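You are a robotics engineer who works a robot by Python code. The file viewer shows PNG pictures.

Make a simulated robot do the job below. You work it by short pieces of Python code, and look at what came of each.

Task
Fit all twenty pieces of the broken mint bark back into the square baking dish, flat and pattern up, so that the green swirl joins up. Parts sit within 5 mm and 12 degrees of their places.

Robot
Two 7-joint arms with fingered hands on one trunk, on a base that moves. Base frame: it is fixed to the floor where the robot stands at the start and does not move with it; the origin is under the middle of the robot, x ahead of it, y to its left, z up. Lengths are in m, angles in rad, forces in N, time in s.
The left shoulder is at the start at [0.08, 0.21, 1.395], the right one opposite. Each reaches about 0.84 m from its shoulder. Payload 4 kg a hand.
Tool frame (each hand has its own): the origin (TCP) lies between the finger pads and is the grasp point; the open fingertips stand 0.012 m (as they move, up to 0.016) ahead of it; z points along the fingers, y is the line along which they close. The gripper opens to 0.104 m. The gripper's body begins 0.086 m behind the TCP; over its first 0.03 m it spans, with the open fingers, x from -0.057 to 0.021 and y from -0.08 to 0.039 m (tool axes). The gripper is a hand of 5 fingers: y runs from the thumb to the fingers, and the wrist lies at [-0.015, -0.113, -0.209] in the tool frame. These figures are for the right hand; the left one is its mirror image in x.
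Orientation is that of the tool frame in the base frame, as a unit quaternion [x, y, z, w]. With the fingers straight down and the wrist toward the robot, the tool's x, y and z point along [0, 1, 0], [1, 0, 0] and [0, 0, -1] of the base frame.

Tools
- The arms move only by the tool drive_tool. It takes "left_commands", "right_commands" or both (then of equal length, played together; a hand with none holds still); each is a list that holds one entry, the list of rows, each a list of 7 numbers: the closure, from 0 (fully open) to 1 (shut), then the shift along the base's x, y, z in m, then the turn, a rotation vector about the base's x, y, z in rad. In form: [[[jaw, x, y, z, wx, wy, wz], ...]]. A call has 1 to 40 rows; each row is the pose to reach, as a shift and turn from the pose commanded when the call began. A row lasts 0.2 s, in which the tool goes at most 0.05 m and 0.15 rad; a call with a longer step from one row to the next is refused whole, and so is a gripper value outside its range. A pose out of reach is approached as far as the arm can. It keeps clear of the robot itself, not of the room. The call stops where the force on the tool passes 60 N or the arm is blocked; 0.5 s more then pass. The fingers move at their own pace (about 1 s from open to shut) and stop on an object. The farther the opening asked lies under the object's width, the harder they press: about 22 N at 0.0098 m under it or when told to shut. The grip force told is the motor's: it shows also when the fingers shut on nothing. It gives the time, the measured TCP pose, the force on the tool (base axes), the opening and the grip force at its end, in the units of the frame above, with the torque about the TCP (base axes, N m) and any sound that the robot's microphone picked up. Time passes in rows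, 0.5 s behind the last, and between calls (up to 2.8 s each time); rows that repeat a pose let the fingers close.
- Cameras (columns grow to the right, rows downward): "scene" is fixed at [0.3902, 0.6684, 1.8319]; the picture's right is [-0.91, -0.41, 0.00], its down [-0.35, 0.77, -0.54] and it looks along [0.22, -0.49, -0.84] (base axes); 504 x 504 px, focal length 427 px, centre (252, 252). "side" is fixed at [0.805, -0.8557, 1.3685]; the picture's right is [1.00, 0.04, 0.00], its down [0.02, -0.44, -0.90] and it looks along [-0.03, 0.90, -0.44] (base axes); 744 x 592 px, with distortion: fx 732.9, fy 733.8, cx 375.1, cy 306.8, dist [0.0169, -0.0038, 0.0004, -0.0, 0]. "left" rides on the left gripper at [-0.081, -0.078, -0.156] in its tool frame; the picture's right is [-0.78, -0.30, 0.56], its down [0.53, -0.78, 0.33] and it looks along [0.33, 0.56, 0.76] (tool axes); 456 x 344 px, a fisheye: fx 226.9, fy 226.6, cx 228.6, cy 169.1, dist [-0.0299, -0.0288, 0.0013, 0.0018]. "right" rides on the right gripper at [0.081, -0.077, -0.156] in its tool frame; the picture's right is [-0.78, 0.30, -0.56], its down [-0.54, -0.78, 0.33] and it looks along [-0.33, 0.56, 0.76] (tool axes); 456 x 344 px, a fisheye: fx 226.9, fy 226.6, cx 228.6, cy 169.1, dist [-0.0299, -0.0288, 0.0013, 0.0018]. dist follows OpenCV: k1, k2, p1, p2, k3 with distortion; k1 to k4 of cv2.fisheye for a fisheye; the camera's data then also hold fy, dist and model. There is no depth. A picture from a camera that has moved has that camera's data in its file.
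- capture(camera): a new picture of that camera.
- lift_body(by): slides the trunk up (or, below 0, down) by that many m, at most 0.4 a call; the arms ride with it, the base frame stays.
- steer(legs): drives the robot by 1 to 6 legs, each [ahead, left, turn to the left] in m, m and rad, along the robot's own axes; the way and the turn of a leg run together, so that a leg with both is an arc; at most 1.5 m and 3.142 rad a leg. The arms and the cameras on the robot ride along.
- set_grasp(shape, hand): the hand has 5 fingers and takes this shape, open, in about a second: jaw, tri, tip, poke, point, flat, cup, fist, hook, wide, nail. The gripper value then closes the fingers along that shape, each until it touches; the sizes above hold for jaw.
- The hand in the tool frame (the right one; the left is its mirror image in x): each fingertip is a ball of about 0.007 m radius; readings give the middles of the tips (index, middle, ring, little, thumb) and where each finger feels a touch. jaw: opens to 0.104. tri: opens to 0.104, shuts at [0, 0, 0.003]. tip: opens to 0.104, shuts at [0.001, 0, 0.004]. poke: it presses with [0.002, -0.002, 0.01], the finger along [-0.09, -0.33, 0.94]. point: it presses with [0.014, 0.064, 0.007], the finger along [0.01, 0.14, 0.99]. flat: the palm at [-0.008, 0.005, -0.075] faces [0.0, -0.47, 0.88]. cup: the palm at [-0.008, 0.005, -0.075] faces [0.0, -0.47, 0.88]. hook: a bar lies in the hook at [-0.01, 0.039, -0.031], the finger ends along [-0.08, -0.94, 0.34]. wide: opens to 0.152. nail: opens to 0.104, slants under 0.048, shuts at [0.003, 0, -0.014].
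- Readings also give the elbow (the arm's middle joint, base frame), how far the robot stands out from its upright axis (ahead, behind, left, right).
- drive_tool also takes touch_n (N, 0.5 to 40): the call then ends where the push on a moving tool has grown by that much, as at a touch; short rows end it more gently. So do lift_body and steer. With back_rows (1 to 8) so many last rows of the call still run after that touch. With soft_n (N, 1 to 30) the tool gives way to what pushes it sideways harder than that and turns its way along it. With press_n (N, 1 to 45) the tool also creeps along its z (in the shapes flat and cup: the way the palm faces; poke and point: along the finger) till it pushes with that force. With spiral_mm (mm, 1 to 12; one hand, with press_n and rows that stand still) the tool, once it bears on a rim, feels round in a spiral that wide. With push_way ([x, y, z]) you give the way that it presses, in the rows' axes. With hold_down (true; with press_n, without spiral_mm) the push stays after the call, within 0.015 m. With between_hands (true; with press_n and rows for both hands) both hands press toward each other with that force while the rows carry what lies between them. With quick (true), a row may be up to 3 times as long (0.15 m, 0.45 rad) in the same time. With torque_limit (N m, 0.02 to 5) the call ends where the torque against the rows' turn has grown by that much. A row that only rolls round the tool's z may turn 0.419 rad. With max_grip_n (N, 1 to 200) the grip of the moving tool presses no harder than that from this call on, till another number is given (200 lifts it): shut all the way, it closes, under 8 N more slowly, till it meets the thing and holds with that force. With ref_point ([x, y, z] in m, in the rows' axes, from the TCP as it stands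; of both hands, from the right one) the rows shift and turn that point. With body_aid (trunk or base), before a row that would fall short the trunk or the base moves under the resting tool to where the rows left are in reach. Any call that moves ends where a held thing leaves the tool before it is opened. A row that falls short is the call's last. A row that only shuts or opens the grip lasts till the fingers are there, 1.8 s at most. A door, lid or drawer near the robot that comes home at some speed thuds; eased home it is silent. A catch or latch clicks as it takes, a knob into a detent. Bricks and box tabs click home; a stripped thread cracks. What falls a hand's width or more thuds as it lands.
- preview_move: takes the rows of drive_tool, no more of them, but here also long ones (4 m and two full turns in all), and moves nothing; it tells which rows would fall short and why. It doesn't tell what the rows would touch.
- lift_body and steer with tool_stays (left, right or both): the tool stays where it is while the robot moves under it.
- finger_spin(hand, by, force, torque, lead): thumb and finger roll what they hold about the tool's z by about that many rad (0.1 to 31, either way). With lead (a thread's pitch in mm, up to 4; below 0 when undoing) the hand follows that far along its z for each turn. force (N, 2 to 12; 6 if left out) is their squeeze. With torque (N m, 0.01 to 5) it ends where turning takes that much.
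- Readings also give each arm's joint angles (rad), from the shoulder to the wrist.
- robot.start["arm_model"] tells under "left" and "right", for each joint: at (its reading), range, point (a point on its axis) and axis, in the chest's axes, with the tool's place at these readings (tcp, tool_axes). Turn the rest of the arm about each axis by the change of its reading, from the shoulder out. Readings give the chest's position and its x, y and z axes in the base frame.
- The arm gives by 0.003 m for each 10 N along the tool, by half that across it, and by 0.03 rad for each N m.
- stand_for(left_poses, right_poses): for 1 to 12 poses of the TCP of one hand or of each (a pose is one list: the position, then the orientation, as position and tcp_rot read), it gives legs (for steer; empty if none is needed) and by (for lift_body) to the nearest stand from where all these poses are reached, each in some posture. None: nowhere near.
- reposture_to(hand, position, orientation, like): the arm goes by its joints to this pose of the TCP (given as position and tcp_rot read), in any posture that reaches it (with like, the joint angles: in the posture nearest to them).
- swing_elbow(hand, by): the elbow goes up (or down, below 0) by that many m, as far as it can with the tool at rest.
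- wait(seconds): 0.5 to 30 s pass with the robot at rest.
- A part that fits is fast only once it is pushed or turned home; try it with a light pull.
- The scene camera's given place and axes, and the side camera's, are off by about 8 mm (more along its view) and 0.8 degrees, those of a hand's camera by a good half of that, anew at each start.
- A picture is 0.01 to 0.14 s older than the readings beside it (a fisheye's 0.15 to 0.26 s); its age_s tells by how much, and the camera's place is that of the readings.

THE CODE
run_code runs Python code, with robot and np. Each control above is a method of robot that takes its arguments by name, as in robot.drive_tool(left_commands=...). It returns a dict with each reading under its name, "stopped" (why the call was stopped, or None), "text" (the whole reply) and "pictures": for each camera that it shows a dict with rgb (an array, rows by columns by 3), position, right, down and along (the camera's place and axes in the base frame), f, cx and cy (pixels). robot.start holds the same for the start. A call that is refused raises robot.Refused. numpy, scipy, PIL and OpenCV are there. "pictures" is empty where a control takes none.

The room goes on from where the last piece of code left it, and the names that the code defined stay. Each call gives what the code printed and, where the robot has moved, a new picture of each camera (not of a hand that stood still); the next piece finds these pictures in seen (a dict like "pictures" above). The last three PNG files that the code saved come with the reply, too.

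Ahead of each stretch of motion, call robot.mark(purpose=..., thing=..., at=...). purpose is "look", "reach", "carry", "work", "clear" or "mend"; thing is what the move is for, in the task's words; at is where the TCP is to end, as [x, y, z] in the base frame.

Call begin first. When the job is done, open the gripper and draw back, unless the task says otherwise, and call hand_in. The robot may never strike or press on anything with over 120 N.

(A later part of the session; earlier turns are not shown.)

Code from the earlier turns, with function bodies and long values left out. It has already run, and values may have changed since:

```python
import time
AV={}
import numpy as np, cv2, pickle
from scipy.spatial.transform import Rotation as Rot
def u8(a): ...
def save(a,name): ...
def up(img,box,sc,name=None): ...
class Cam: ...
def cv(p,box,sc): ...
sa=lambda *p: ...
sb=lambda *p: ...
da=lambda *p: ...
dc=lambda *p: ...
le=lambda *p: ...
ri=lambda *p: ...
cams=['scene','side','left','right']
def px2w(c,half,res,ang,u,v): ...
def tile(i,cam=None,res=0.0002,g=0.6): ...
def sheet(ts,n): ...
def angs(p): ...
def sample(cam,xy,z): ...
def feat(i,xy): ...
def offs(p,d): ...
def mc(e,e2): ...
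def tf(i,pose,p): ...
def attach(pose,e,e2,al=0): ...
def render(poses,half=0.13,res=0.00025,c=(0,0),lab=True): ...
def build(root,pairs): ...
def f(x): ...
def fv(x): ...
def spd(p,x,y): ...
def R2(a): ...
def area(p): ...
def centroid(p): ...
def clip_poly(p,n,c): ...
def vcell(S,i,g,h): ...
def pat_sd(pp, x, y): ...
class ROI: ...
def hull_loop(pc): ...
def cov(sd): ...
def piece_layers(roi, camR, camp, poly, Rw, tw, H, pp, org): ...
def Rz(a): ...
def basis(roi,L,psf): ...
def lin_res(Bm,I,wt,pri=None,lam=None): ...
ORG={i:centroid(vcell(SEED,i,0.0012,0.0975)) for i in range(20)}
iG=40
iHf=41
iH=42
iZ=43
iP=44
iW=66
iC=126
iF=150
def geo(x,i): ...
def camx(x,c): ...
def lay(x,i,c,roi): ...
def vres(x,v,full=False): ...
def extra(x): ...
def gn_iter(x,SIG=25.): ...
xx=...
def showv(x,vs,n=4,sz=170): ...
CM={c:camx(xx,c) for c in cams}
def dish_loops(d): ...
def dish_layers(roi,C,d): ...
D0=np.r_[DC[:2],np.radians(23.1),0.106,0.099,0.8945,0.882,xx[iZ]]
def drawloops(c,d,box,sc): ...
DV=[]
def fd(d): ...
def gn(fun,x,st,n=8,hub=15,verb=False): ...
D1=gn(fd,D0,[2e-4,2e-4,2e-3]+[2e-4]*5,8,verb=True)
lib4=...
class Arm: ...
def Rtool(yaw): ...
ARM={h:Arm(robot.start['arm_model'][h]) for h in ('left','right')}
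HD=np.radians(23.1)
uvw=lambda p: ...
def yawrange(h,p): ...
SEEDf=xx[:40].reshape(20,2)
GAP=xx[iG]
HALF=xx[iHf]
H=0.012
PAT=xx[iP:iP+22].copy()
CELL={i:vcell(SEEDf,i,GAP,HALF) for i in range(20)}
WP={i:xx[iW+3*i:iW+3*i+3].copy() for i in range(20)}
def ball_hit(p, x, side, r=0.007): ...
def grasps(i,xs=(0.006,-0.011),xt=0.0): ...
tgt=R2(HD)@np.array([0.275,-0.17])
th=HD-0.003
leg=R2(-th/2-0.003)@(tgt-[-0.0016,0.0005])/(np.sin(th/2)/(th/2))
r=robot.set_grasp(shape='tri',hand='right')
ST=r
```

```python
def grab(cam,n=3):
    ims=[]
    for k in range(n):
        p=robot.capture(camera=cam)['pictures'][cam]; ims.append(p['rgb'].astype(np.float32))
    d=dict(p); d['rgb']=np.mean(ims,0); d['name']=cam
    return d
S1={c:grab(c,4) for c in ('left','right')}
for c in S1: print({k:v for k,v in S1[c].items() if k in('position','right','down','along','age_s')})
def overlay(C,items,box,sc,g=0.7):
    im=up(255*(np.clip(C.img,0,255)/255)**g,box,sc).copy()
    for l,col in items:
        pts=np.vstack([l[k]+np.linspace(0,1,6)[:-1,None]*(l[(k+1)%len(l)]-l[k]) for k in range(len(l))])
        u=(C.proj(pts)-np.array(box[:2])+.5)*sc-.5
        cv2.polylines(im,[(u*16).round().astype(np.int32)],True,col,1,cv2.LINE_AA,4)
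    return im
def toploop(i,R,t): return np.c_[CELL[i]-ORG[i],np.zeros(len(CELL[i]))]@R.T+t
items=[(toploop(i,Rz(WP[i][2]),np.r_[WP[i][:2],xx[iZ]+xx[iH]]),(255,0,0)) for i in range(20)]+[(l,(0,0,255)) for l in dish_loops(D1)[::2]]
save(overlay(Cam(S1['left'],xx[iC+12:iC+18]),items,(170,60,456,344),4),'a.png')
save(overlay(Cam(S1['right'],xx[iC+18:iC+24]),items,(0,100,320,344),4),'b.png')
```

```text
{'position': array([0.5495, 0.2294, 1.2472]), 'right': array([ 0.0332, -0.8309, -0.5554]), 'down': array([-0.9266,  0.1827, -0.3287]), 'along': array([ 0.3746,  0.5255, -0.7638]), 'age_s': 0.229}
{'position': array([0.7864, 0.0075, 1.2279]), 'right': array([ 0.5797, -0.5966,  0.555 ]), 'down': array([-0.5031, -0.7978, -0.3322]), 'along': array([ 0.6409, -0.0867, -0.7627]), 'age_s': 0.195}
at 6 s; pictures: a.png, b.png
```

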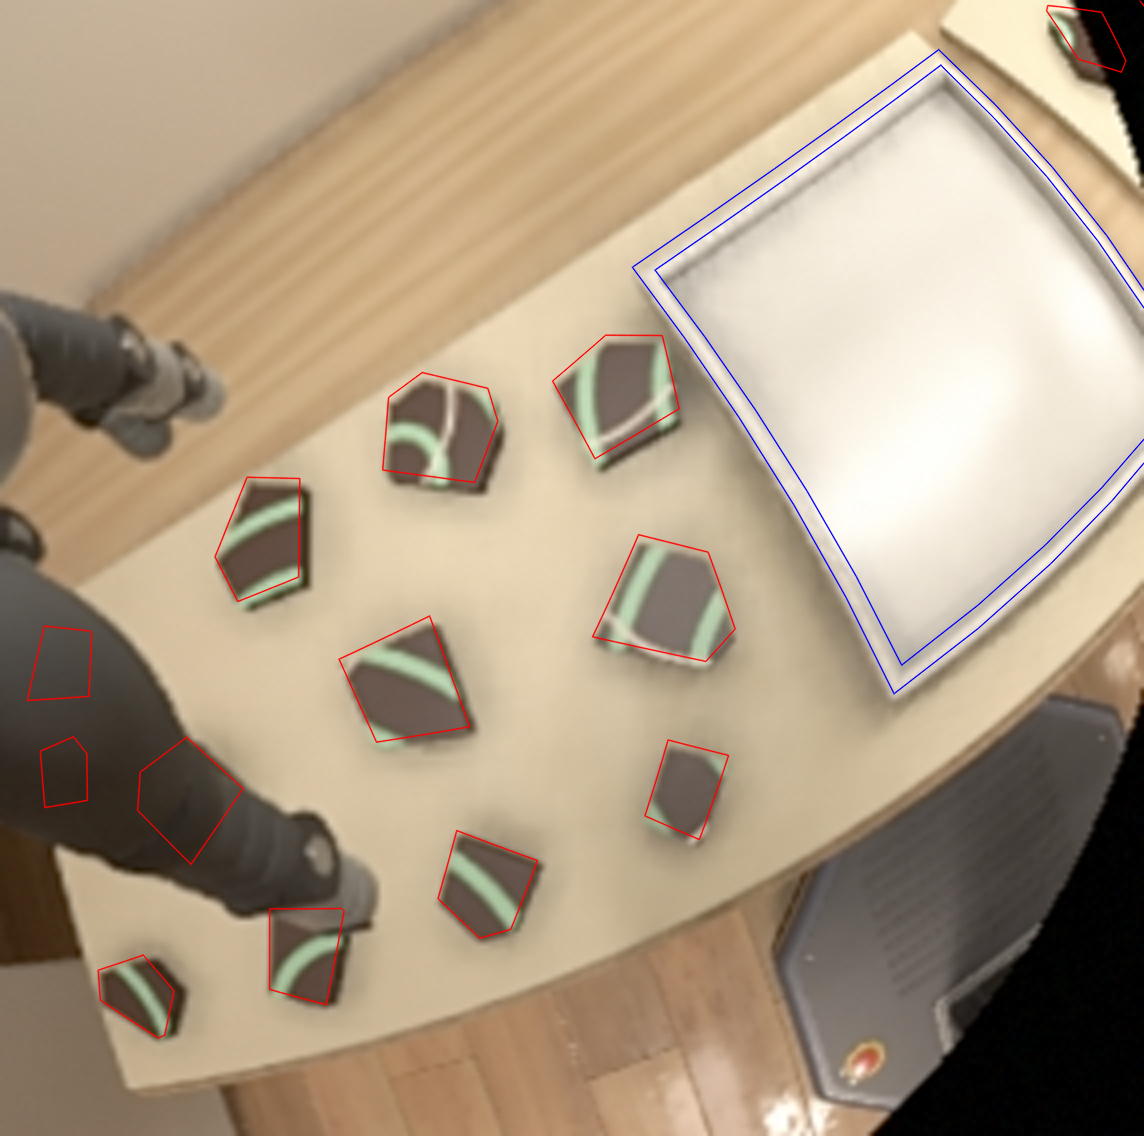

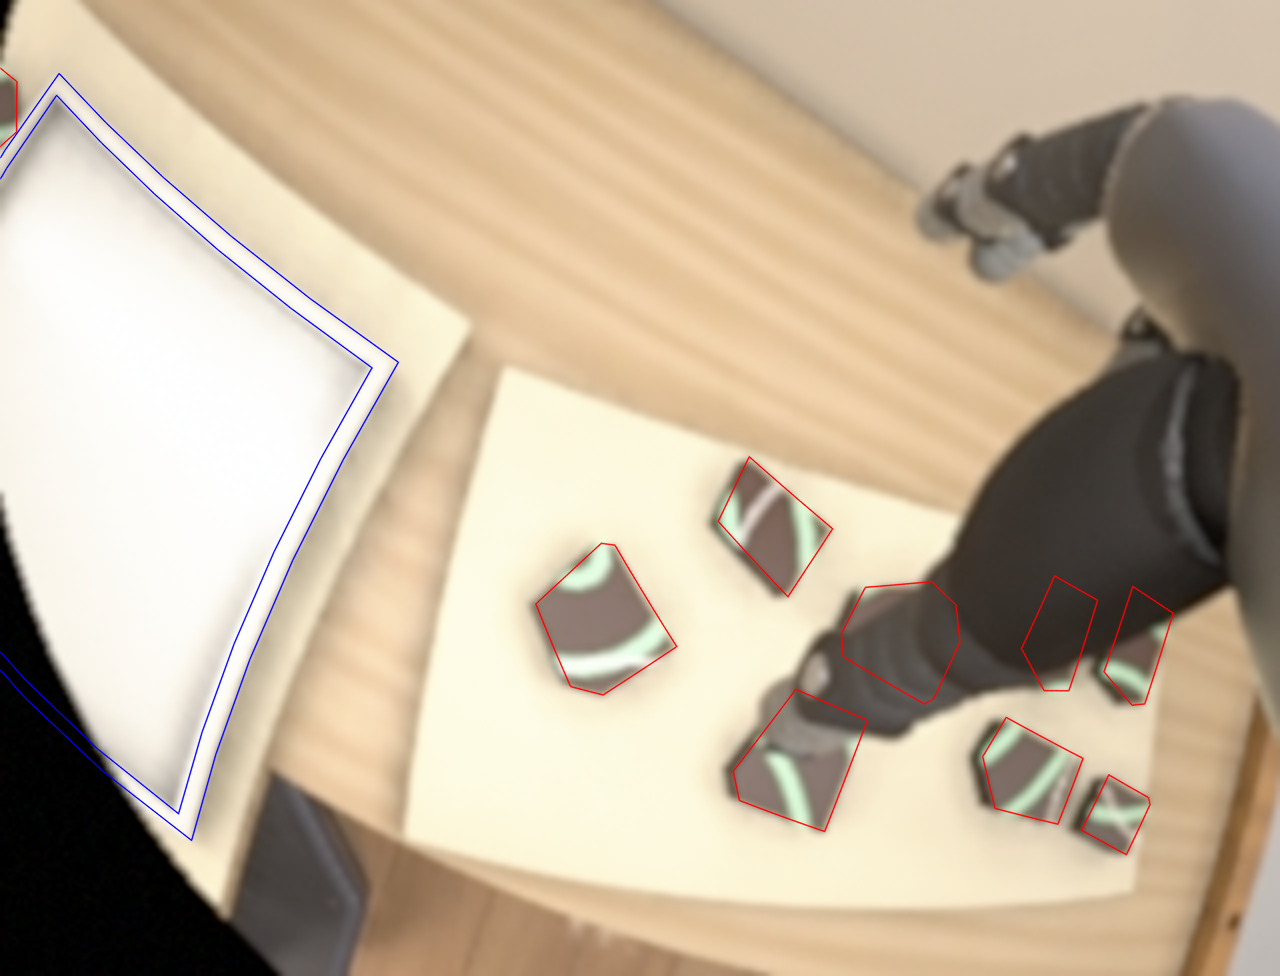

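```python
lib5=r'''
def rv(R): return Rot.from_matrix(R).as_rotvec()
def rm(v): return Rot.from_rotvec(v).as_matrix()
def skew(a): return np.array([[0,-a[2],a[1]],[a[2],0,-a[0]],[-a[1],a[0],0]])
def yaw_of(R): return np.arctan2(R[1,0]-R[0,1],R[0,0]+R[1,1])
def wrap(a): return (a+np.pi)%(2*np.pi)-np.pi
def make_tex():
    global TEX
    a=-0.12+np.arange(961)*0.00025; X_,Y_=np.meshgrid(a,a); TEX=np.stack(pat_sd(PAT,X_,Y_),-1).astype(np.float32)
def tex(x,y):
    o=cv2.remap(TEX,((x+0.12)*4000).astype(np.float32),((y+0.12)*4000).astype(np.float32),cv2.INTER_LINEAR,borderMode=cv2.BORDER_REPLICATE)
    return o[...,0],o[...,1]
def toploop(i,R,t): return np.c_[CELL[i]-ORG[i],np.zeros(len(CELL[i]))]@R.T+t
SQ=np.array([[1,1],[-1,1],[-1,-1],[1,-1.]]); SQN=np.array([[0,1],[-1,0],[0,-1],[1,0.]])
def dloops(R,t):
    ho,hi,dp,ht=DD
    return [np.c_[SQ*h,np.full(4,z)]@R.T+t for h,z in ((ho,0),(ho,-ht),(hi,0),(hi,-dp))]
def dlayers(roi,C,R,t,faces=None):
    ot,ob,it,ib=[(l-C.p)@C.R for l in dloops(R,t)]; cp=(R.T@(C.p-t))[:2]
    osd=roi.sd(hull_loop(np.vstack([ot,ob]))); sil=cov(osd); top=np.minimum(cov(roi.sd(ot)),sil); ins=cov(roi.sd(it)); fsd=roi.sd(ib); fl=np.minimum(cov(fsd),ins)
    Ls=[1-sil,top-ins,fl,fl*np.exp(-np.maximum(fsd,0)/roi.f*np.linalg.norm(ot.mean(0))/0.006)]
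    if faces is None: faces=[[k for k in range(4) if sg*(SQN[k]@cp-h)>0] for sg,h in ((1,DD[0]),(-1,DD[1]))]
    for tot,a,b,ks in ((sil-top,ot,ob,faces[0]),(ins-fl,it,ib,faces[1])):
        fs=[cov(roi.sd(np.array([a[k],a[(k+1)%4],b[(k+1)%4],b[k]]))+1)+1e-4 for k in ks]; s_=sum(fs)
        Ls+=[tot*f_/s_ for f_ in fs]
    return Ls,ins,osd,fsd,faces
def pl(roi,C,i,R,t): return piece_layers(roi,C.R,C.p,CELL[i],R,t,H,tex,ORG[i])
def pbox(C,i,R,t,m):
    l=toploop(i,R,t); l=np.vstack([l,l-H*R[:,2]])
    if (((l-C.p)@C.R[:,2])/np.linalg.norm(l-C.p,axis=1)).min()<0.35: return None
    uv=C.proj(l); return np.r_[uv.min(0)-m,uv.max(0)+m+1]
def hit(b,r): return b is not None and b[0]<r[2] and b[2]>r[0] and b[1]<r[3] and b[3]>r[1]
def split(L):
    sil,tp,g,w=L[:4]; tp=np.minimum(tp,sil); W=tp*w; G=tp*g*(1-w)
    return sil,tp,[tp-W-G,G,W]
def downs(roi,Ls,psf):
    out=[]
    for k in range(0,len(Ls),4):
        b=roi.down(np.stack(Ls[k:k+4],-1).astype(np.float32),psf); out.append(b.reshape(roi.h,roi.w,-1))
    return np.concatenate(out,-1)
PC=np.array([[40,28,24],[85,62,56],[165,225,175],[245,235,225]],float); PL=[0.5,0.05,1.0,1.5]
def view(sh,C,tg,scene,show=False,blur=0.):
    # scene: {key:(R,t,loc)}, key 'D' or a piece number; loc 'board','dish','held'
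    R,t,loc=scene[tg]; psf=list(PSF[sh['name']]); Hh,Ww=C.img.shape[:2]
    if tg=='D':
        l=np.vstack(dloops(R,t)[:2]); l=np.vstack([l+(np.roll(l,1,0)-l)*a for a in (0,.25,.5,.75)]); uv=C.proj(l); box=np.r_[uv.min(0)-6,uv.max(0)+7]
    else: box=pbox(C,tg,R,t,7)
    if not hit(box,(8,8,Ww-8,Hh-8)): return None
    roi=ROI(C,box,2 if (tg!='D' or sh['name'] in('scene',)) else 1); ss=roi.ss; x0,y0,x1,y1=roi.box
    m=sh['mask'][y0:y1,x0:x1].copy()
    if m.sum()<40: return None
    I=roi.img
    if blur: I=cv2.GaussianBlur(I,(0,0),blur); psf[0]=np.hypot(psf[0],blur)
    dn=lambda a:cv2.resize(a,(roi.w,roi.h),interpolation=cv2.INTER_AREA)/ss
    z=np.zeros(roi.rc.shape[:2],np.float32); mg=2+psf[0]*1.5
    oth=[(j,v) for j,v in scene.items() if j!=tg and j!='D' and hit(pbox(C,j,v[0],v[1],4),roi.box)]
    osil=z.copy(); otp=z.copy(); ocl=[z.copy() for k in range(3)]; osh=z.copy(); no=0
    for j,(Rj,tj,lj) in oth:
        L=pl(roi,C,j,Rj,tj)
        if loc=='held' or (lj=='dish' and loc=='dish' and tg!='D'):
            sil,tp,cl=split(L); osil=np.maximum(osil,sil); otp=otp+tp; no+=1
            for k in range(3): ocl[k]+=cl[k]
            osh=np.maximum(osh,np.exp(np.minimum(L[4],0)*L[5]/0.005))
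        else: m&=dn(L[4])<-(mg-0.5 if lj!='held' else mg+1)
    otp=np.minimum(otp,1)
    if tg=='D':
        Ls,ins,osd,fsd,faces=dlayers(roi,C,R,t); m&=(dn(osd)>-mg)&(dn(fsd)<mg+2)
        def bas(R,t):
            B=downs(roi,dlayers(roi,C,R,t,faces)[0],psf); k=min(B.shape[-1],8)
            return np.concatenate([B,B[...,:k]*roi.U[...,None],B[...,:k]*roi.V[...,None],B[...,:3]*(roi.U**2)[...,None],B[...,:3]*(roi.V**2)[...,None],B[...,:3]*(roi.U*roi.V)[...,None]],-1)
        nb=bas(R,t).shape[-1]; pri=np.zeros((nb,3)); lam=np.full(nb,1e-2)
    else:
        m&=dn(pl(roi,C,tg,R,t)[4])>-mg-0.5
        Ld,ins,osd,fsd,_=dlayers(roi,C,*scene['D'][:2])
        if loc=='board': m&=dn(osd)<-1.5; Ld=[z+1]; ins=z+1
        Ld=[l for l in Ld if l.max()>0.2]; gnd=sum([l for l in (Ld[0:1] if loc=='board' else [cov(-osd),np.minimum(cov(fsd),ins)])])
        if loc=='dish': osil=np.maximum(osil*ins,otp)
        def bas(R,t):
            L=pl(roi,C,tg,R,t); sil,tp,cl=split(L); s_=np.maximum(osh,np.exp(np.minimum(L[4],0)*L[5]/0.005))
            if loc=='held':
                fr=1-sil; bgm=(1-osil)*fr
                own=[sil-tp]+cl+([np.maximum(osil-otp,0)*fr]+[c*fr for c in ocl] if no else [])
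            else:
                al=np.maximum(np.maximum(sil*ins,tp),osil); tops=np.minimum(tp+otp,1); al=np.maximum(al,tops); bgm=1-al
                own=[al-tops]+[cl[k]+ocl[k] for k in range(3)]
            B=downs(roi,own+[bgm*gnd*s_,bgm]+([l*bgm for l in Ld] if loc!='board' else []),psf); n0=len(own)
            return np.concatenate([B]+[B[...,k:k+1]*q[...,None] for k in (n0+1,1) for q in (roi.U,roi.V)],-1),n0
        B,n0=bas(R,t); nb=B.shape[-1]; pri=np.zeros((nb,3)); lam=np.full(nb,0.1); pri[:n0]=np.tile(PC,(n0//4,1)); lam[:n0]=PL*(n0//4); lam[n0+1]=0.01; lam[-2:]=3; lam[n0]=0.5
        bas0=bas; bas=lambda R,t:bas0(R,t)[0]
    if m.sum()<40: return None
    B0=bas(R,t); Im=I[m]; wt=np.ones(len(Im))
    if tg!='D':
        vis=(B0[...,1:4].sum(-1)[m]).sum()/max(B0[...,1:4].sum(),1) if loc!='dish' else (dn(pl(roi,C,tg,R,t)[4])[m]>0).sum()/max((dn(pl(roi,C,tg,R,t)[4])>0).sum(),1)
        if vis<0.25: return None
    for k in range(3):
        r,col=lin_res(B0[m],Im,wt,pri,lam); e=np.sqrt(((r/wt[:,None])**2).mean(1)); wt=1/np.sqrt(1+(e/18)**2)
    r0,col=lin_res(B0[m],Im,wt,pri,lam); rms=np.sqrt((r0**2).mean()); raw=np.sqrt((e**2).mean())
    if show:
        mo=B0@col; mo[~m]*=0.45
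        return I,mo,raw
    d=np.linalg.norm(t-C.p); st=0.2*d/C.fx; sz=0.1 if tg=='D' else 0.025; sts=np.array([st,st,st*d/sz*0.5]+[st/sz]*3); J=[]
    w=(t-C.p)/d; a=np.cross(w,[0.1,0.05,1]); a/=np.linalg.norm(a); Q=np.array([a,np.cross(w,a),w]).T
    for k in range(6):
        dv=Q[:,k%3]*sts[k]
        B=bas(R,t+dv) if k<3 else bas(rm(dv)@R,t)
        J.append(((lin_res(B[m],Im,wt,pri,lam)[0]-r0)/sts[k]).ravel())
    J=np.array(J).T/(3*max(rms,4)); r0=r0.ravel()/(3*max(rms,4))
    Hm=J.T@J+np.diag(1/np.array([.02,.02,.05,.5,.5,.5])**2); S=np.linalg.inv(Hm); mu=-S@(J.T@r0)
    px=d/C.fx; fl=np.array([0.1*px,0.1*px,0.25*px*d/sz,0.5*px/sz,0.5*px/sz,0.08*px/sz])*(2.0 if tg=='D' else 1)
    Wh=np.linalg.inv(np.linalg.cholesky(S+np.diag(fl**2))); Qc=C.R.T@Q
    T=np.zeros((6,6)); T[:3,:3]=Qc.T; T[3:,3:]=Qc.T
    return dict(tg=tg,R=C.R.T@R,t=C.R.T@(t-C.p),W=Wh@T,b=Wh@mu,rms=raw,n=int(m.sum()))
def capsule(m,a,b,ra,rb):
    for s in np.linspace(0,1,14): cv2.circle(m,tuple((a+(b-a)*s).round().astype(int)),int(round(ra+(rb-ra)*s)),0,-1)
def tcp(r,h): return Rot.from_quat(r[h+'_tcp_rot']).as_matrix(),np.array(r[h+'_position'],float)
def robot_caps(r,h):
    Rc=np.array(r['chest axes']).T; pc=np.array(r['chest position']); p,R,P,A=ARM[h].fk(r[h+'_joint angles']); P=P@Rc.T+pc
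    Rt,pt=tcp(r,h); sx=1 if h=='right' else -1; T=lambda v:Rt@(np.array(v)*[sx,1,1])+pt; tips=np.array(r[h+'_fingertips'])@Rt.T+pt
    return [(P[1],P[3],0.07),(P[3],P[5],0.065),(P[5],T([-0.015,-0.04,-0.11]),0.06),(T([-0.015,-0.04,-0.11]),T([-0.015,0.02,-0.07]),0.048),(T([0.081,-0.077,-0.156]),T([0.03,-0.077,-0.156]),0.03),
            (tips[0],T([0.008,0.045,-0.05]),0.013),(tips[1],T([-0.009,0.045,-0.05]),0.013),(tips[4],T([0,-0.035,-0.08]),0.016)]
def make_mask(name,C,r):
    m=np.ones(C.img.shape[:2],np.uint8)
    for h in ('left','right'):
        if h==name: continue
        for a,b,ra in robot_caps(r,h):
            for s in np.linspace(0,1,12):
                q=a+(b-a)*s; d=np.linalg.norm(q-C.p)
                if (q-C.p)@C.R[:,2]/d>0.35: cv2.circle(m,tuple(C.proj(q).round().astype(int)),int(ra/d*C.fx*1.1)+1,0,-1)
    if name in ('left','right'):
        Rt,pt=tcp(r,name); tp=C.proj(np.array(r[name+'_fingertips'])@Rt.T+pt)
        F=(lambda p:np.array(p,float)) if name=='right' else (lambda p:np.array(p,float)*[-1,1]+[456,6])
        cv2.fillPoly(m,[np.array([F(p) for p in [(274,140),(285,120),(315,118),(365,150),(456,200),(456,350),(325,350),(300,250),(275,185)]]).round().astype(np.int32)],0)
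        for k,base,ra,rb in HCAP: capsule(m,tp[k],F(base),ra,rb)
        V_,U_=np.mgrid[:344,:456]; m[np.hypot(U_-228.6,V_-169.1)>228]=0
    return m>0
HCAP=[(4,(290,215),13,42),(0,(285,140),12,20),(1,(290,150),12,20)]
def shot(name,r,n=2,d=None):
    d=d or grab(name,n); sh=dict(name=name,d=d,dl=np.zeros(6),r={k:v for k,v in r.items() if k!='pictures'})
    sh['mask']=make_mask(name,shcam(sh),r); return sh
def shcam(sh):
    C=Cam(sh['d'],HE[sh['name']])
    if sh['name'] in ('left','right'):
        pt=np.array(sh['r'][sh['name']+'_position']); dR=rm(sh['dl'][3:]); C.p=pt+sh['dl'][:3]+dR@(C.p-pt); C.R=dR@C.R
    return C
def shtool(sh):
    R,p=tcp(sh['r'],sh['name']); return rm(sh['dl'][3:])@R,p+sh['dl'][:3]
def fres(f,C,R,t):
    # whitened residual of a stored view and its derivatives by the camera's and the thing's world twists
    xi=np.r_[C.R.T@(t-C.p)-f['t'],rv(C.R.T@R@f['R'].T)]; Jo=np.zeros((6,6)); Jo[:3,:3]=C.R.T; Jo[3:,3:]=C.R.T
    Jc=-Jo.copy(); Jc[:3,3:]=C.R.T@skew(t-C.p)
    return f['W']@xi-f['b'],f['W']@Jc,f['W']@Jo
def camjac(sh,C):
    Jh=np.zeros((6,6)); Jh[:3,:3]=C.R; Jh[3:,3:]=C.R; Js=np.eye(6)
    if sh['name'] in ('left','right'): Js[:3,3:]=-skew(C.p-shtool(sh)[1])
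    return Jh,Js
def sheet(ts,n):
    ts=list(ts)
    while len(ts)%n: ts.append(np.zeros_like(ts[0]))
    return np.vstack([np.hstack(ts[k:k+n]) for k in range(0,len(ts),n)])
def pair(v,lab,sz=230):
    I,mo,raw=v; k=sz/max(I.shape[:2]); t=np.zeros((sz,2*sz,3),np.uint8)
    for j,a in enumerate((I,mo)):
        a=cv2.resize(u8(a),None,fx=k,fy=k,interpolation=cv2.INTER_LINEAR)[:sz,:sz]; t[:a.shape[0],j*sz:j*sz+a.shape[1]]=a
    cv2.putText(t,'%s %.1f'%(lab,raw),(2,14),0,0.5,(255,0,0),1); return t
'''
open('lib5.py','w').write(lib5); exec(lib5)
make_tex()
DD=[0.1067,0.0991,0.0122,0.0208]
PSF={'scene':[0.26,0.2],'side':[0.33,0.4],'left':[0.78,0.45],'right':[1.28,1.15]}
HE={c:xx[iC+6*k:iC+6*k+6].copy() for k,c in enumerate(cams)}
SC={i:(Rz(WP[i][2]),np.r_[WP[i][:2],xx[iZ]+xx[iH]],'board') for i in range(20)}
SC['D']=(Rz(D1[2]),np.r_[D1[:2],D1[5]],'dish')
SH=[shot(c,robot.start,d=AV[c]) for c in cams]+[shot(c,ST,d=S1[c]) for c in ('left','right')]
t0=time.time(); ts=[]
for sh in SH[4:]:
    C=shcam(sh)
    for k in SC:
        v=view(sh,C,k,SC,show=True)
        if v: ts.append(pair(v,'%s %s'%(sh['name'],k)))
print(time.time()-t0); save(sheet(ts,3),'a.png')
save(np.hstack([sh['d']['rgb']*(0.5+0.5*sh['mask'][...,None]) for sh in SH[4:]]),'b.png')
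```

```text
0.7616610527038574
at 6 s; pictures: a.png, b.png
```

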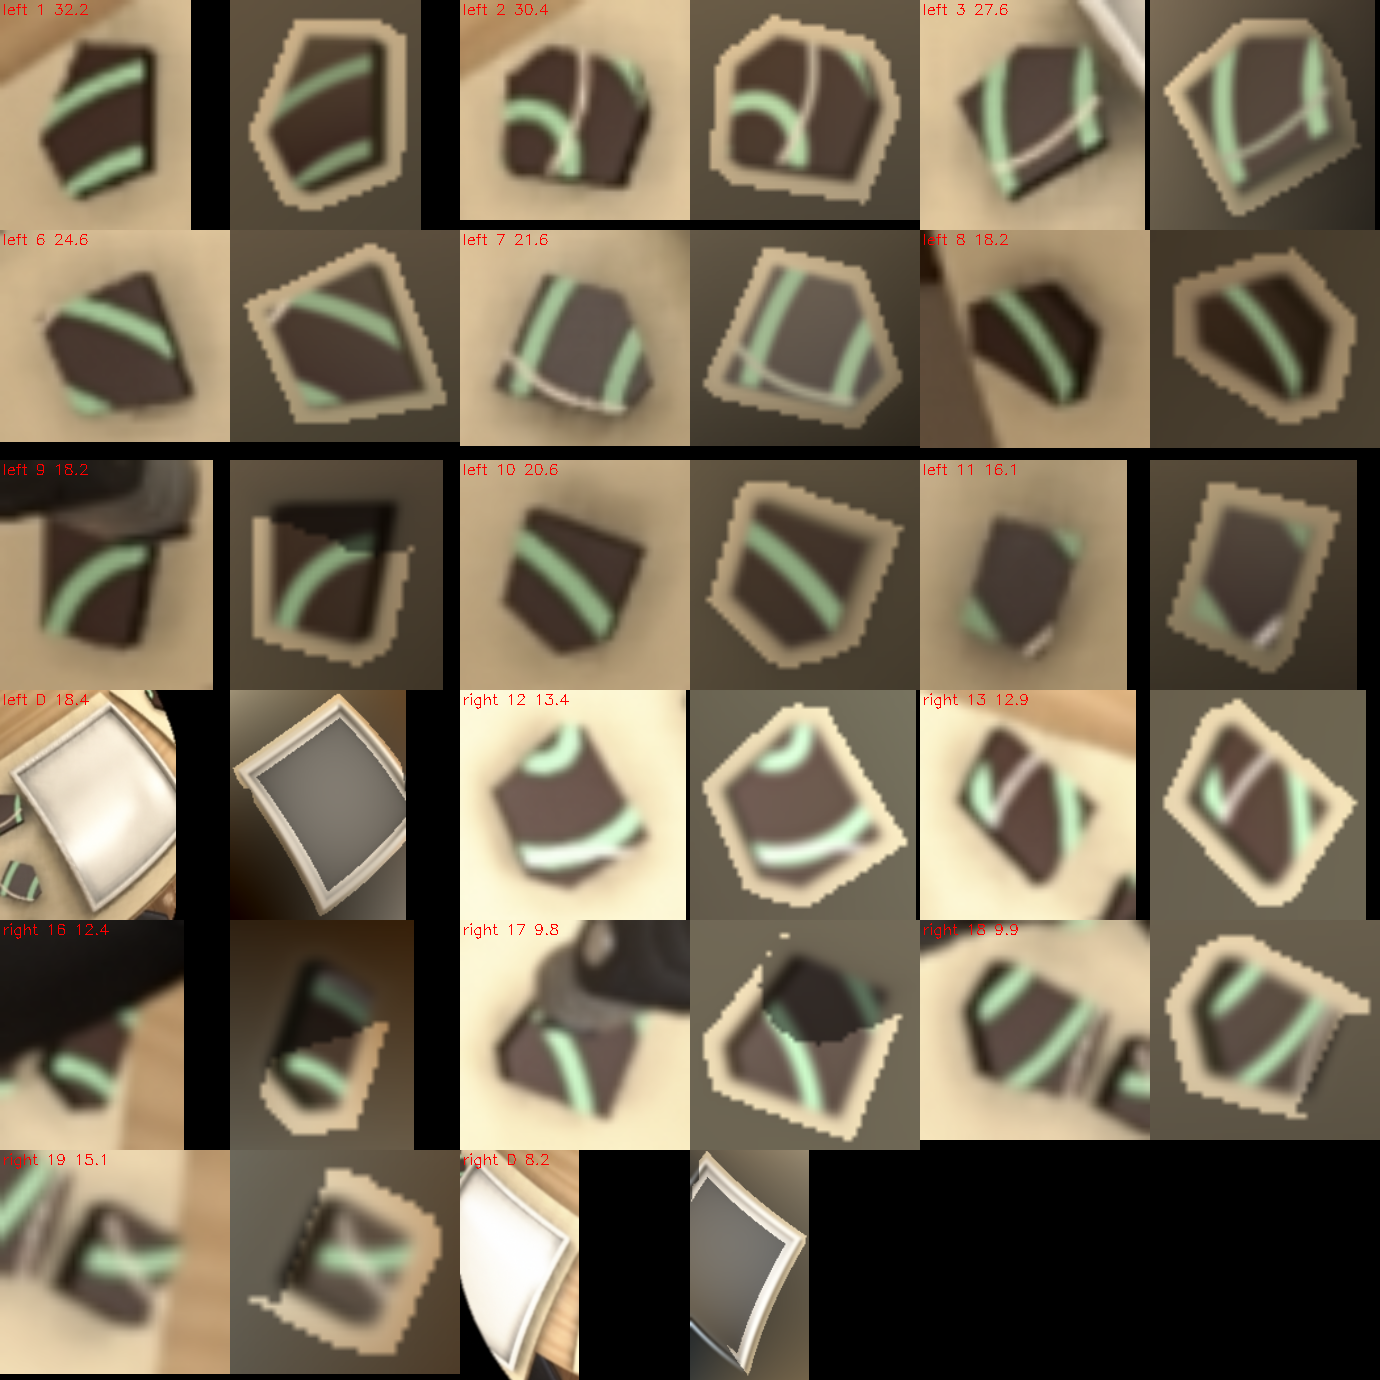

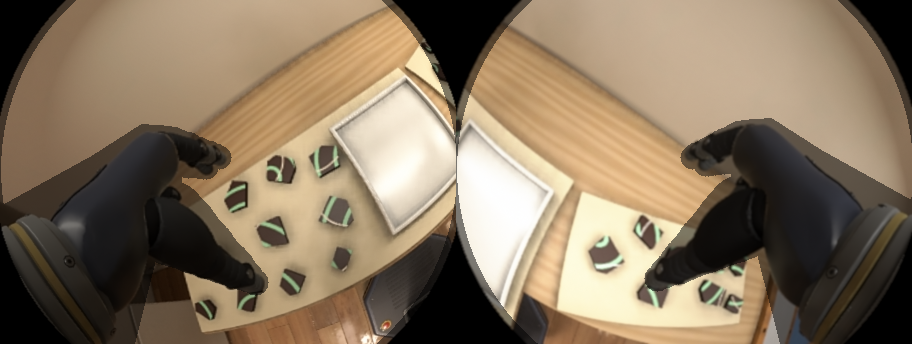

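```python
lib6=r'''
def scene_of(sh,shots=()):
    D=VAR['D']; sc={'D':(Rz(D[2]),D[[0,1,3]].copy(),'dish')}
    for i,k in sh['keys'].items():
        v=VAR[k]
        if k[0]=='b': sc[i]=(Rz(v[2]),np.r_[v[:2],VAR['zb'][0]],'board')
        elif k[0]=='d': sc[i]=(Rz(v[2]),np.r_[v[:2],D[3]+VAR['zd'][0]],'dish')
        else:
            hs=sh if sh['name']==k[2] else sh.get('mate')
            Rt,pt=shtool(hs) if hs is not None else tcp(sh['r'],k[2])
            sc[i]=(Rt@rm(v[3:])@HR0[k],pt+Rt@v[:3],'held')
    return sc
def objjac(sh,tg,R,t):
    E=np.eye(6)
    if tg=='D': return [('D',E[:,[0,1,5,2]])]
    k=sh['keys'][tg]
    if k[0]=='b': return [(k,E[:,[0,1,5]]),('zb',E[:,[2]])]
    if k[0]=='d': return [(k,E[:,[0,1,5]]),('zd',E[:,[2]]),('D',np.c_[np.zeros((6,3)),E[:,2]])]
    hs=sh if sh['name']==k[2] else sh.get('mate'); Rt,pt=shtool(hs) if hs is not None else tcp(sh['r'],k[2])
    J=np.zeros((6,6)); J[:3,:3]=Rt; J[3:,3:]=Rt; out=[(k,J)]
    if hs is not None: Js=np.eye(6); Js[:3,3:]=-skew(t-pt); out.append((('s',id(hs)),Js))
    return out
def relin(sh,blur=0.,only=None,maxd=0.62):
    C=shcam(sh); sc=scene_of(sh); fs=[]
    for k in sc:
        if only is not None and k not in only: continue
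        if sh['name'] in ('left','right') and np.linalg.norm(sc[k][1]-C.p)>maxd: continue
        f=view(sh,C,k,sc,blur=blur)
        if f: fs.append(f)
    sh['f']=fs
SDL=np.array([7e-4]*3+[0.0025]*3)
def solve(shots,pri,iters=2,use=None):
    # pri: {key:(mean,sigma)} for the free variables; the shots' own deltas are always free
    pri=dict(pri); val={}
    for k in pri: val[k]=HE[k[1]] if k[0]=='he' else VAR[k]
    for sh in shots:
        if sh['name'] in ('left','right'): k=('s',id(sh)); val[k]=sh['dl']; pri[k]=(np.zeros(6),SDL*sh.get('loose',1))
    ix={}; n=0
    for k in val: ix[k]=np.arange(n,n+len(val[k])); n+=len(val[k])
    for it in range(iters):
        A=np.zeros((n,n)); b=np.zeros(n); chi=[]
        for k,(m,s) in pri.items():
            s=np.broadcast_to(s,m.shape); A[ix[k],ix[k]]+=1/s**2; b[ix[k]]+=(val[k]-m)/s**2
        for sh in shots:
            C=shcam(sh); sc=scene_of(sh); Jh,Js=camjac(sh,C)
            for f in sh['f']:
                if use and not use(sh,f): continue
                R,t,_=sc[f['tg']]; r,Jc,Jo=fres(f,C,R,t); c=np.sqrt((r**2).mean()); f['chi']=c; chi.append(c)
                w=1/np.sqrt(1+(c/3)**2)/np.sqrt(1+(f['rms']/25)**4)
                bl={}
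                for k,J in [(('he',sh['name']),Jc@Jh),(('s',id(sh)),Jc@Js)]+[(k,Jo@J) for k,J in objjac(sh,f['tg'],R,t)]:
                    if k in ix: bl[k]=bl.get(k,0)+J
                if not bl: continue
                ii=np.concatenate([ix[k] for k in bl]); J=np.hstack(list(bl.values()))*w
                A[np.ix_(ii,ii)]+=J.T@J; b[ii]+=J.T@r*w
        S=np.linalg.inv(A); d=-S@b
        for k in val: val[k]+=d[ix[k]]
    sg=np.sqrt(np.diag(S))
    return {k:sg[ix[k]] for k in val},(np.median(chi) if chi else 0)
HSIG={'scene':[.005]*3+[.008]*3,'side':[.005]*3+[.008]*3,'left':[.003]*3+[.005]*3,'right':[.003]*3+[.005]*3}
def calib(shots,iters=3):
    pri={('he',c):(np.zeros(6),np.array(HSIG[c])) for c in HE}
    for k in VAR:
        if k in ('zb','D') or k[0]=='b': pri[k]=(VAR[k].copy(),0.02)
    return solve(shots,pri,iters,use=lambda sh,f:f['tg']=='D' or sh['keys'][f['tg']][0]=='b')
def showshot(sh,ks,sz=230):
    C=shcam(sh); sc=scene_of(sh); ts=[]
    for k in ks:
        v=view(sh,C,k,sc,show=True)
        if v: ts.append(pair(v,'%s %s'%(sh['name'],k),sz))
    return ts
'''
open('lib6.py','w').write(lib6); exec(lib6)
VAR={('b',i):WP[i].copy() for i in range(20)}; VAR['zb']=np.array([xx[iZ]+xx[iH]]); VAR['zd']=np.array([0.]); VAR['D']=D1[[0,1,2,5]].copy(); HR0={}
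KEYS={i:('b',i) for i in range(20)}
for sh in SH: sh['keys']=dict(KEYS)
t0=time.time()
for it in range(5):
    for sh in SH: relin(sh,blur=1.0 if it==0 and sh in SH[4:] else 0,maxd=0.75) if False else relin(sh,maxd=0.75)
    sg,chi=calib(SH); print(it,round(chi,2),VAR['zb'],VAR['D'],round(time.time()-t0))
for c in HE: print(c,HE[c].round(4),sg['he',c].round(4))
print(sg['zb'],sg['D'])
for sh in SH: print(sh['name'],sh['dl'].round(4),' '.join('%s:%.1f/%d'%(f['tg'],f['chi'],f['rms']) for f in sh['f']))
save(sheet(showshot(SH[4],[1,2,3,6,7,8,10,11])+showshot(SH[5],[12,13,17,18]),3),'a.png')
```

```text
0 0.35 [0.88775926] [0.70771524 0.12360864 0.40191005 0.89596514] 5
1 0.32 [0.88770678] [0.70727693 0.1233446  0.40325016 0.89607766] 10
2 0.3 [0.88777748] [0.70688957 0.1232292  0.40432009 0.89629947] 14
3 0.3 [0.88778399] [0.70671394 0.12318681 0.40499147 0.89640911] 20
4 0.3 [0.88777416] [0.70665292 0.12325402 0.40521511 0.8964527 ] 25
scene [ 0.0049  0.0014 -0.0002  0.0056  0.0116 -0.0138] [0.0026 0.0018 0.0021 0.001  0.0022 0.002 ]
side [-0.0038 -0.0019 -0.0025 -0.0049  0.0051  0.0029] [0.0027 0.002  0.0024 0.0005 0.0017 0.001 ]
left [-0.001  -0.0039  0.0036 -0.0006  0.0052 -0.0008] [0.0017 0.0016 0.0017 0.0022 0.0023 0.0022]
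right [ 0.0031  0.0017  0.0014 -0.0003  0.0012 -0.0009] [0.0017 0.0017 0.0018 0.0023 0.002  0.0022]
[0.00198404] [0.0014662  0.00146275 0.00264907 0.00198637]
scene [0. 0. 0. 0. 0. 0.] D:0.1/16 0:0.3/12 1:0.3/11 2:0.1/11 3:0.3/15 4:0.5/11 5:0.2/8 6:0.6/11 7:0.2/13 8:0.2/9 9:0.3/8 10:0.4/9 11:0.1/11 12:0.2/15 13:0.3/20 14:0.1/15 15:0.3/14 16:0.4/17 17:0.1/14 18:0.3/15 19:0.6/19
side [0. 0. 0. 0. 0. 0.] D:0.2/14 0:0.3/19 1:0.1/10 2:0.3/13 3:0.2/11 4:0.3/18 5:0.3/10 6:0.4/8 7:0.3/10 8:0.5/17 9:0.1/9 10:0.3/10 11:0.3/9 12:0.2/14 13:0.3/16 14:0.3/14 15:0.2/11 16:0.2/16 17:0.2/10 18:0.3/13 19:0.2/16
left [-0.0004 -0.0002 -0.0003 -0.0007  0.0026 -0.0002] D:0.2/14 1:0.4/20 3:0.2/15 6:0.3/6 7:0.4/11 10:0.3/8 11:0.7/7 12:0.1/8
right [-0.     -0.0003 -0.0002 -0.0004  0.0003 -0.0005] D:0.8/10 3:0.3/7 12:0.4/7 13:0.5/10 14:0.9/6 15:0.9/10 16:0.9/8 17:0.4/6 18:0.4/6 19:1.2/11
left [ 0.0005  0.0004  0.0003  0.0003 -0.0013  0.0003] D:0.2/13 1:0.2/8 2:0.2/7 3:0.5/11 6:0.6/7 7:0.3/7 8:0.3/12 9:0.4/5 10:0.4/6 11:0.5/6
right [ 0.      0.0001  0.0002  0.0005 -0.      0.0007] D:0.9/8 12:0.4/8 13:0.3/9 16:0.7/7 17:0.4/8 18:0.6/6 19:0.6/11
at 6 s; pictures: a.png
```

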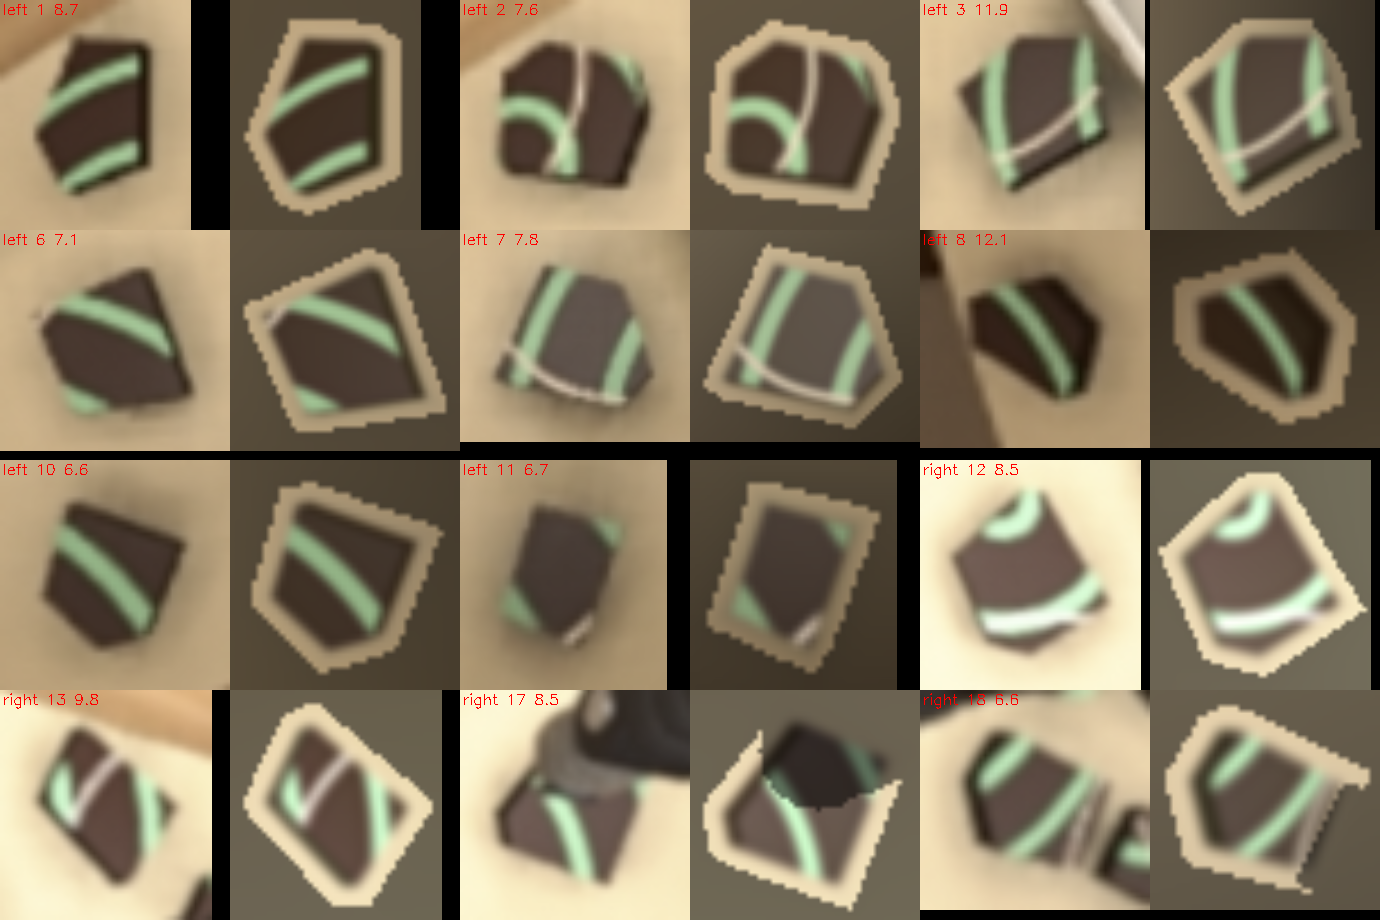

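```python
GR={i:grasps(i,(0.0085,-0.0085),0.0) for i in range(20)}
HAND={i:'left' if i<12 else 'right' for i in range(20)}
def wpoly(i,v): return (CELL[i]-ORG[i])@R2(v[2]).T+v[:2]
def pdist(p,q):
    return -cv2.pointPolygonTest((p*1000).astype(np.float32),(float(q[0]*1000),float(q[1]*1000)),True)/1000
def gpose(i,g):
    # grasp centre (layout, from ORG), closing direction, width between the ball surfaces
    a=np.radians(g[1]); ey=np.array([np.cos(a),np.sin(a)]); ex=np.array([ey[1],-ey[0]]); p0=CELL[i]-ORG[i]; p=np.c_[p0@ex,p0@ey]
    h=[ball_hit(p,g[2]+0.0085,1),ball_hit(p,g[2]-0.0085,1),ball_hit(p,g[2],-1)]; yf=max(h[0][0],h[1][0])
    return ex*g[2]+ey*(yf+h[2][0])/2,a,yf-h[2][0]-0.014
def pickroom(i,g,others,mg=0.005):
    c,a,w=gpose(i,g); v=VAR['b',i]; c=R2(v[2])@c+v[:2]; a+=v[2]; ey=np.array([np.cos(a),np.sin(a)]); ex=np.array([ey[1],-ey[0]]); s=w/2+0.007+mg
    tips=[c+ey*s+ex*0.0085,c+ey*s-ex*0.0085,c-ey*s]; D=VAR['D']
    res=[(min(pdist(wpoly(j,VAR['b',j]),t) for t in tips)-0.007,j) for j in others if j!=i]+[(min(pdist(SQ*DD[0]@R2(D[2]).T+D[:2],t) for t in tips)-0.013,'D')]
    return min(res,key=lambda z:z[0])
HDG=0.406
for k in range(4):
    psi=VAR['D'][2]+k*np.pi/2; tot=0; row=[]
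    for i in range(20):
        sg=1 if HAND[i]=='left' else -1; best=None
        for g in GR[i][:6]:
            y1=np.degrees(wrap(VAR['b',i][2]+np.radians(g[1])-HDG)); y2=np.degrees(wrap(psi+np.radians(g[1])-HDG))
            c1=0 if sg==1 else -25; c2=-25*sg
            rm_,j=pickroom(i,g,range(20))
            c=g[0]*0.5+((y1-c1)/60)**4+((y2-c2)/60)**4+((y1-y2)/90)**2*0.3+(2 if rm_<0.002 else 0)
            if best is None or c<best[0]: best=(c,y1,y2,g[0],rm_,j)
        tot+=best[0]; row.append('%d:(%d>%d c%.1f%s)'%(i,best[1],best[2],best[3],' !%s'%best[5] if best[4]<0.002 else ''))
    print(k,round(tot,1),' '.join(row))
```

```text
0 60.4 0:(-28>-8 c0.9) 1:(48>-8 c4.7) 2:(-46>73 c0.6) 3:(7>9 c1.4) 4:(-5>5 c0.7) 5:(14>-106 c3.5) 6:(-6>-2 c1.5) 7:(30>-96 c3.6) 8:(7>-40 c6.0) 9:(66>-92 c0.9) 10:(51>5 c0.5) 11:(47>1 c0.0) 12:(65>-2 c1.0) 13:(-14>87 c0.6) 14:(36>-56 c8.0) 15:(4>5 c4.1) 16:(-8>-4 c2.7) 17:(-95>85 c2.0) 18:(-5>89 c0.5) 19:(-9>1 c0.0)
1 98.3 0:(-28>81 c0.9) 1:(-29>3 c5.5) 2:(65>-84 c3.8) 3:(-34>57 c12.4 !D) 4:(-109>-8 c1.5) 5:(14>-16 c3.5) 6:(-92>1 c0.4) 7:(-43>-80 c0.6) 8:(-60>-18 c4.5) 9:(-21>-90 c1.2) 10:(-48>-4 c3.5) 11:(-44>0 c0.9) 12:(-36>-14 c0.8) 13:(-100>91 c0.8) 14:(36>33 c8.0) 15:(-93>-2 c0.4 !16) 16:(-8>85 c2.7) 17:(76>-12 c1.9) 18:(-97>87 c1.0 !19) 19:(-9>91 c0.0)
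2 139.7 0:(57>-102 c1.5) 1:(-101>21 c13.3) 2:(55>-4 c3.7) 3:(83>-94 c2.6 !D) 4:(76>-92 c0.3) 5:(-59>0 c0.0) 6:(91>-84 c0.4) 7:(-43>9 c0.6) 8:(-60>71 c4.5) 9:(-21>0 c1.2) 10:(-48>85 c3.5) 11:(-44>89 c0.9) 12:(-36>75 c0.8) 13:(85>7 c1.1) 14:(-97>-10 c0.2) 15:(-93>87 c0.4 !16) 16:(-96>87 c0.0 !15) 17:(-1>0 c0.0 !14) 18:(72>-12 c3.5 !19) 19:(-103>87 c0.0 !18)
3 131.2 0:(57>-12 c1.5) 1:(48>-98 c4.7) 2:(-46>-16 c0.6) 3:(7>-80 c1.4) 4:(-5>-84 c0.7) 5:(-59>89 c0.0) 6:(-6>-92 c1.5) 7:(-43>99 c0.6) 8:(69>-68 c12.9) 9:(-21>89 c1.2) 10:(51>-84 c0.5) 11:(47>-88 c0.0) 12:(-120>81 c1.0) 13:(-14>-2 c0.6) 14:(-97>79 c0.2) 15:(82>-6 c0.4 !16) 16:(83>-2 c0.0 !15) 17:(-95>-4 c2.0) 18:(-5>0 c0.5) 19:(76>-2 c0.0 !18)
at 6 s; pictures: none, as the robot has not moved
```

```python
lib7=r'''
def tyaw(R): return np.arctan2(R[1,1],R[0,1])
def ease(u): return u*u*(3-2*u)
def path(h,p1,R1,j1,up0=0.,up1=0.,vmax=0.045,wmax=0.135,nmin=2,n=None,jt=(0.2,0.8),tt=(0.0,1.0),cur=None,via=None):
    R0,p0=cur or tcp(ST,h); p1=np.array(p1,float); d=p1-p0; j0=JAW[h]; j1=j0 if j1 is None else j1
    dy=wrap(tyaw(R1)-HDG)-wrap(tyaw(R0)-HDG); tl=rv(Rz(-dy)@R1@R0.T)
    u=np.linspace(0,1,401)[:,None]; z=np.array([0,0,1.])
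    if up0 or up1:
        a=z*up0 if up0 else d/3; b=d+z*up1 if up1 else d*2/3
        if not up0: a[2]=0
        c=3*u*(1-u)**2*a+3*u*u*(1-u)*b+u**3*d
    else: c=u*d
    if via is not None: c=c+np.sin(np.pi*u)**2*np.array(via)
    fy=np.clip((u[:,0]-tt[0])/(tt[1]-tt[0]),0,1); fy=0.5*fy+0.5*ease(fy) if tt!=(0.0,1.0) else fy
    cost=np.r_[0,np.cumsum(np.maximum(np.linalg.norm(np.diff(c,axis=0),axis=1)/vmax,np.abs(np.diff(fy))*np.hypot(dy,np.linalg.norm(tl))/wmax)+1e-6)]
    N=max(nmin,int(np.ceil(cost[-1]*1.25+0.5))) if n is None else n
    s=np.arange(1,N+1)/N; ac=0.2; v=1/(1-ac); s=np.where(s<ac,v*s*s/(2*ac),np.where(s>1-ac,1-v*(1-s)**2/(2*ac),v*(s-ac/2)))
    rows=[]
    for sk,tk in zip(s,np.arange(1,N+1)/N):
        uk=np.interp(sk*cost[-1],cost,u[:,0]); f=np.interp(uk,u[:,0],fy)
        rows.append([j0+(j1-j0)*np.clip((tk-jt[0])/(jt[1]-jt[0]),0,1)]+[np.interp(uk,u[:,0],c[:,k]) for k in range(3)]+list(rv(Rz(dy*f)@rm(tl*f))))
    return [[round(float(x),5) for x in r] for r in rows]
def brief(r,h):
    R,p=tcp(r,h)
    print('%s t%.1f p%s yaw%.1f tilt%s op%.1f gf%.1f F%s tipz%s%s'%(h,r['t'],p.round(4),np.degrees(wrap(tyaw(R)-HDG)),np.degrees(R[:2,2]).round(1),r[h+'_opening']*1e3,r[h+'_grasp_force'],r[h+'_contact_force'],(np.array(r[h+'_fingertips'])[[0,1,4],2]*1e3).round(1),' STOP '+str(r['stopped']) if r['stopped'] else ''))
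    ex=[l for l in r['text'].split('\n') if not l.startswith(('t:','left_','right_','trunk tr','robot x','stands out','chest '))]
    ex+=[l for l in r['text'].split('\n') if 'touch' in l.split(':')[0] and l.startswith(h)]
    if ex: print('  ',ex)
def drive(rows,**kw):
    global ST
    r=robot.drive_tool(**{h+'_commands':[v] for h,v in rows.items()},**kw); ST=r
    for h,v in rows.items(): JAW[h]=v[-1][0]; brief(r,h)
    LOG.append((rows,kw,{k:v for k,v in r.items() if k!='pictures'}))
    return r
def preview(rows):
    r=robot.preview_move(**{h+'_commands':[v] for h,v in rows.items()}); return r['text']
def mark(p,thing,at): robot.mark(purpose=p,thing=thing,at=[round(float(v),4) for v in at])
def jaw_for(w): return float(np.clip(1-w/0.104,0,1))
def pickpose(i,g):
    c,a,w=gpose(i,g); v=VAR['b',i] if KEYS[i][0]=='b' else VAR[KEYS[i]]
    return R2(v[2])@c+v[:2],a+v[2],w
def snap(name,n=2):
    sh=shot(name,ST,n); sh['keys']=dict(KEYS); SH.append(sh); return sh
'''
open('lib7.py','w').write(lib7); exec(lib7)
JAW={'left':0.,'right':0.}; LOG=[]
def gsel(i,a): return min(GR[i],key=lambda g:abs(wrap(np.radians(g[1]-a)))+g[0]*0.002)
g=gsel(13,88); c,a,w=pickpose(13,g); print(g,c,np.degrees(wrap(a-HDG)),w)
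p=np.r_[c,VAR['zb'][0]+0.04]
rows=path('right',p,Rtool(a),jaw_for(w+0.012),up1=0.05); print(len(rows),rows[-1]); print(preview({'right':rows}))
mark('reach','mint bark piece for the far left corner',p)
r=drive({'right':rows}); print(r['right_fingertips'],r['right_joint angles'])
```

```text
(np.float64(0.562894042952398), np.float64(88.0), np.float64(0.0), np.float64(0.03363200240851858), np.float64(-2.000000000000006), np.float64(-6.347393504048705), np.float64(0.012970239725332221), 0, 2) [ 0.93265412 -0.07367626] -14.106183926995291 0.033928828949198436
5 [0.55838, 0.04315, -0.03558, -0.14513, -0.0013, -0.00153, -0.24886]
every row is in reach
right fingertips at the last pose, as now bent (base frame): [[0.987, -0.056, 0.925], [0.991, -0.072, 0.924], [0.928, -0.099, 0.98], [0.928, -0.111, 0.985], [0.873, -0.082, 0.926]]
right t8.6 p[ 0.9304 -0.073   0.9271] yaw-14.2 tilt[0.2 0. ] op46.2 gf0.1 F[-0.5, 0.3, 0.6] tipz[4.3 3.3 3. ]
   ["right joints allow a turn about the tool's z of: [2.618, -2.618]"]
[[0.0089, 0.0302, 0.0043], [-0.0083, 0.0302, 0.0033], [-0.0251, -0.0072, -0.0553], [-0.036, -0.0081, -0.0624], [-0.0001, -0.0318, 0.003]] [0.264, 0.325, -0.195, 1.569, -0.056, -1.248, 0.192]
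at 9 s; pictures: scene, right, side
```

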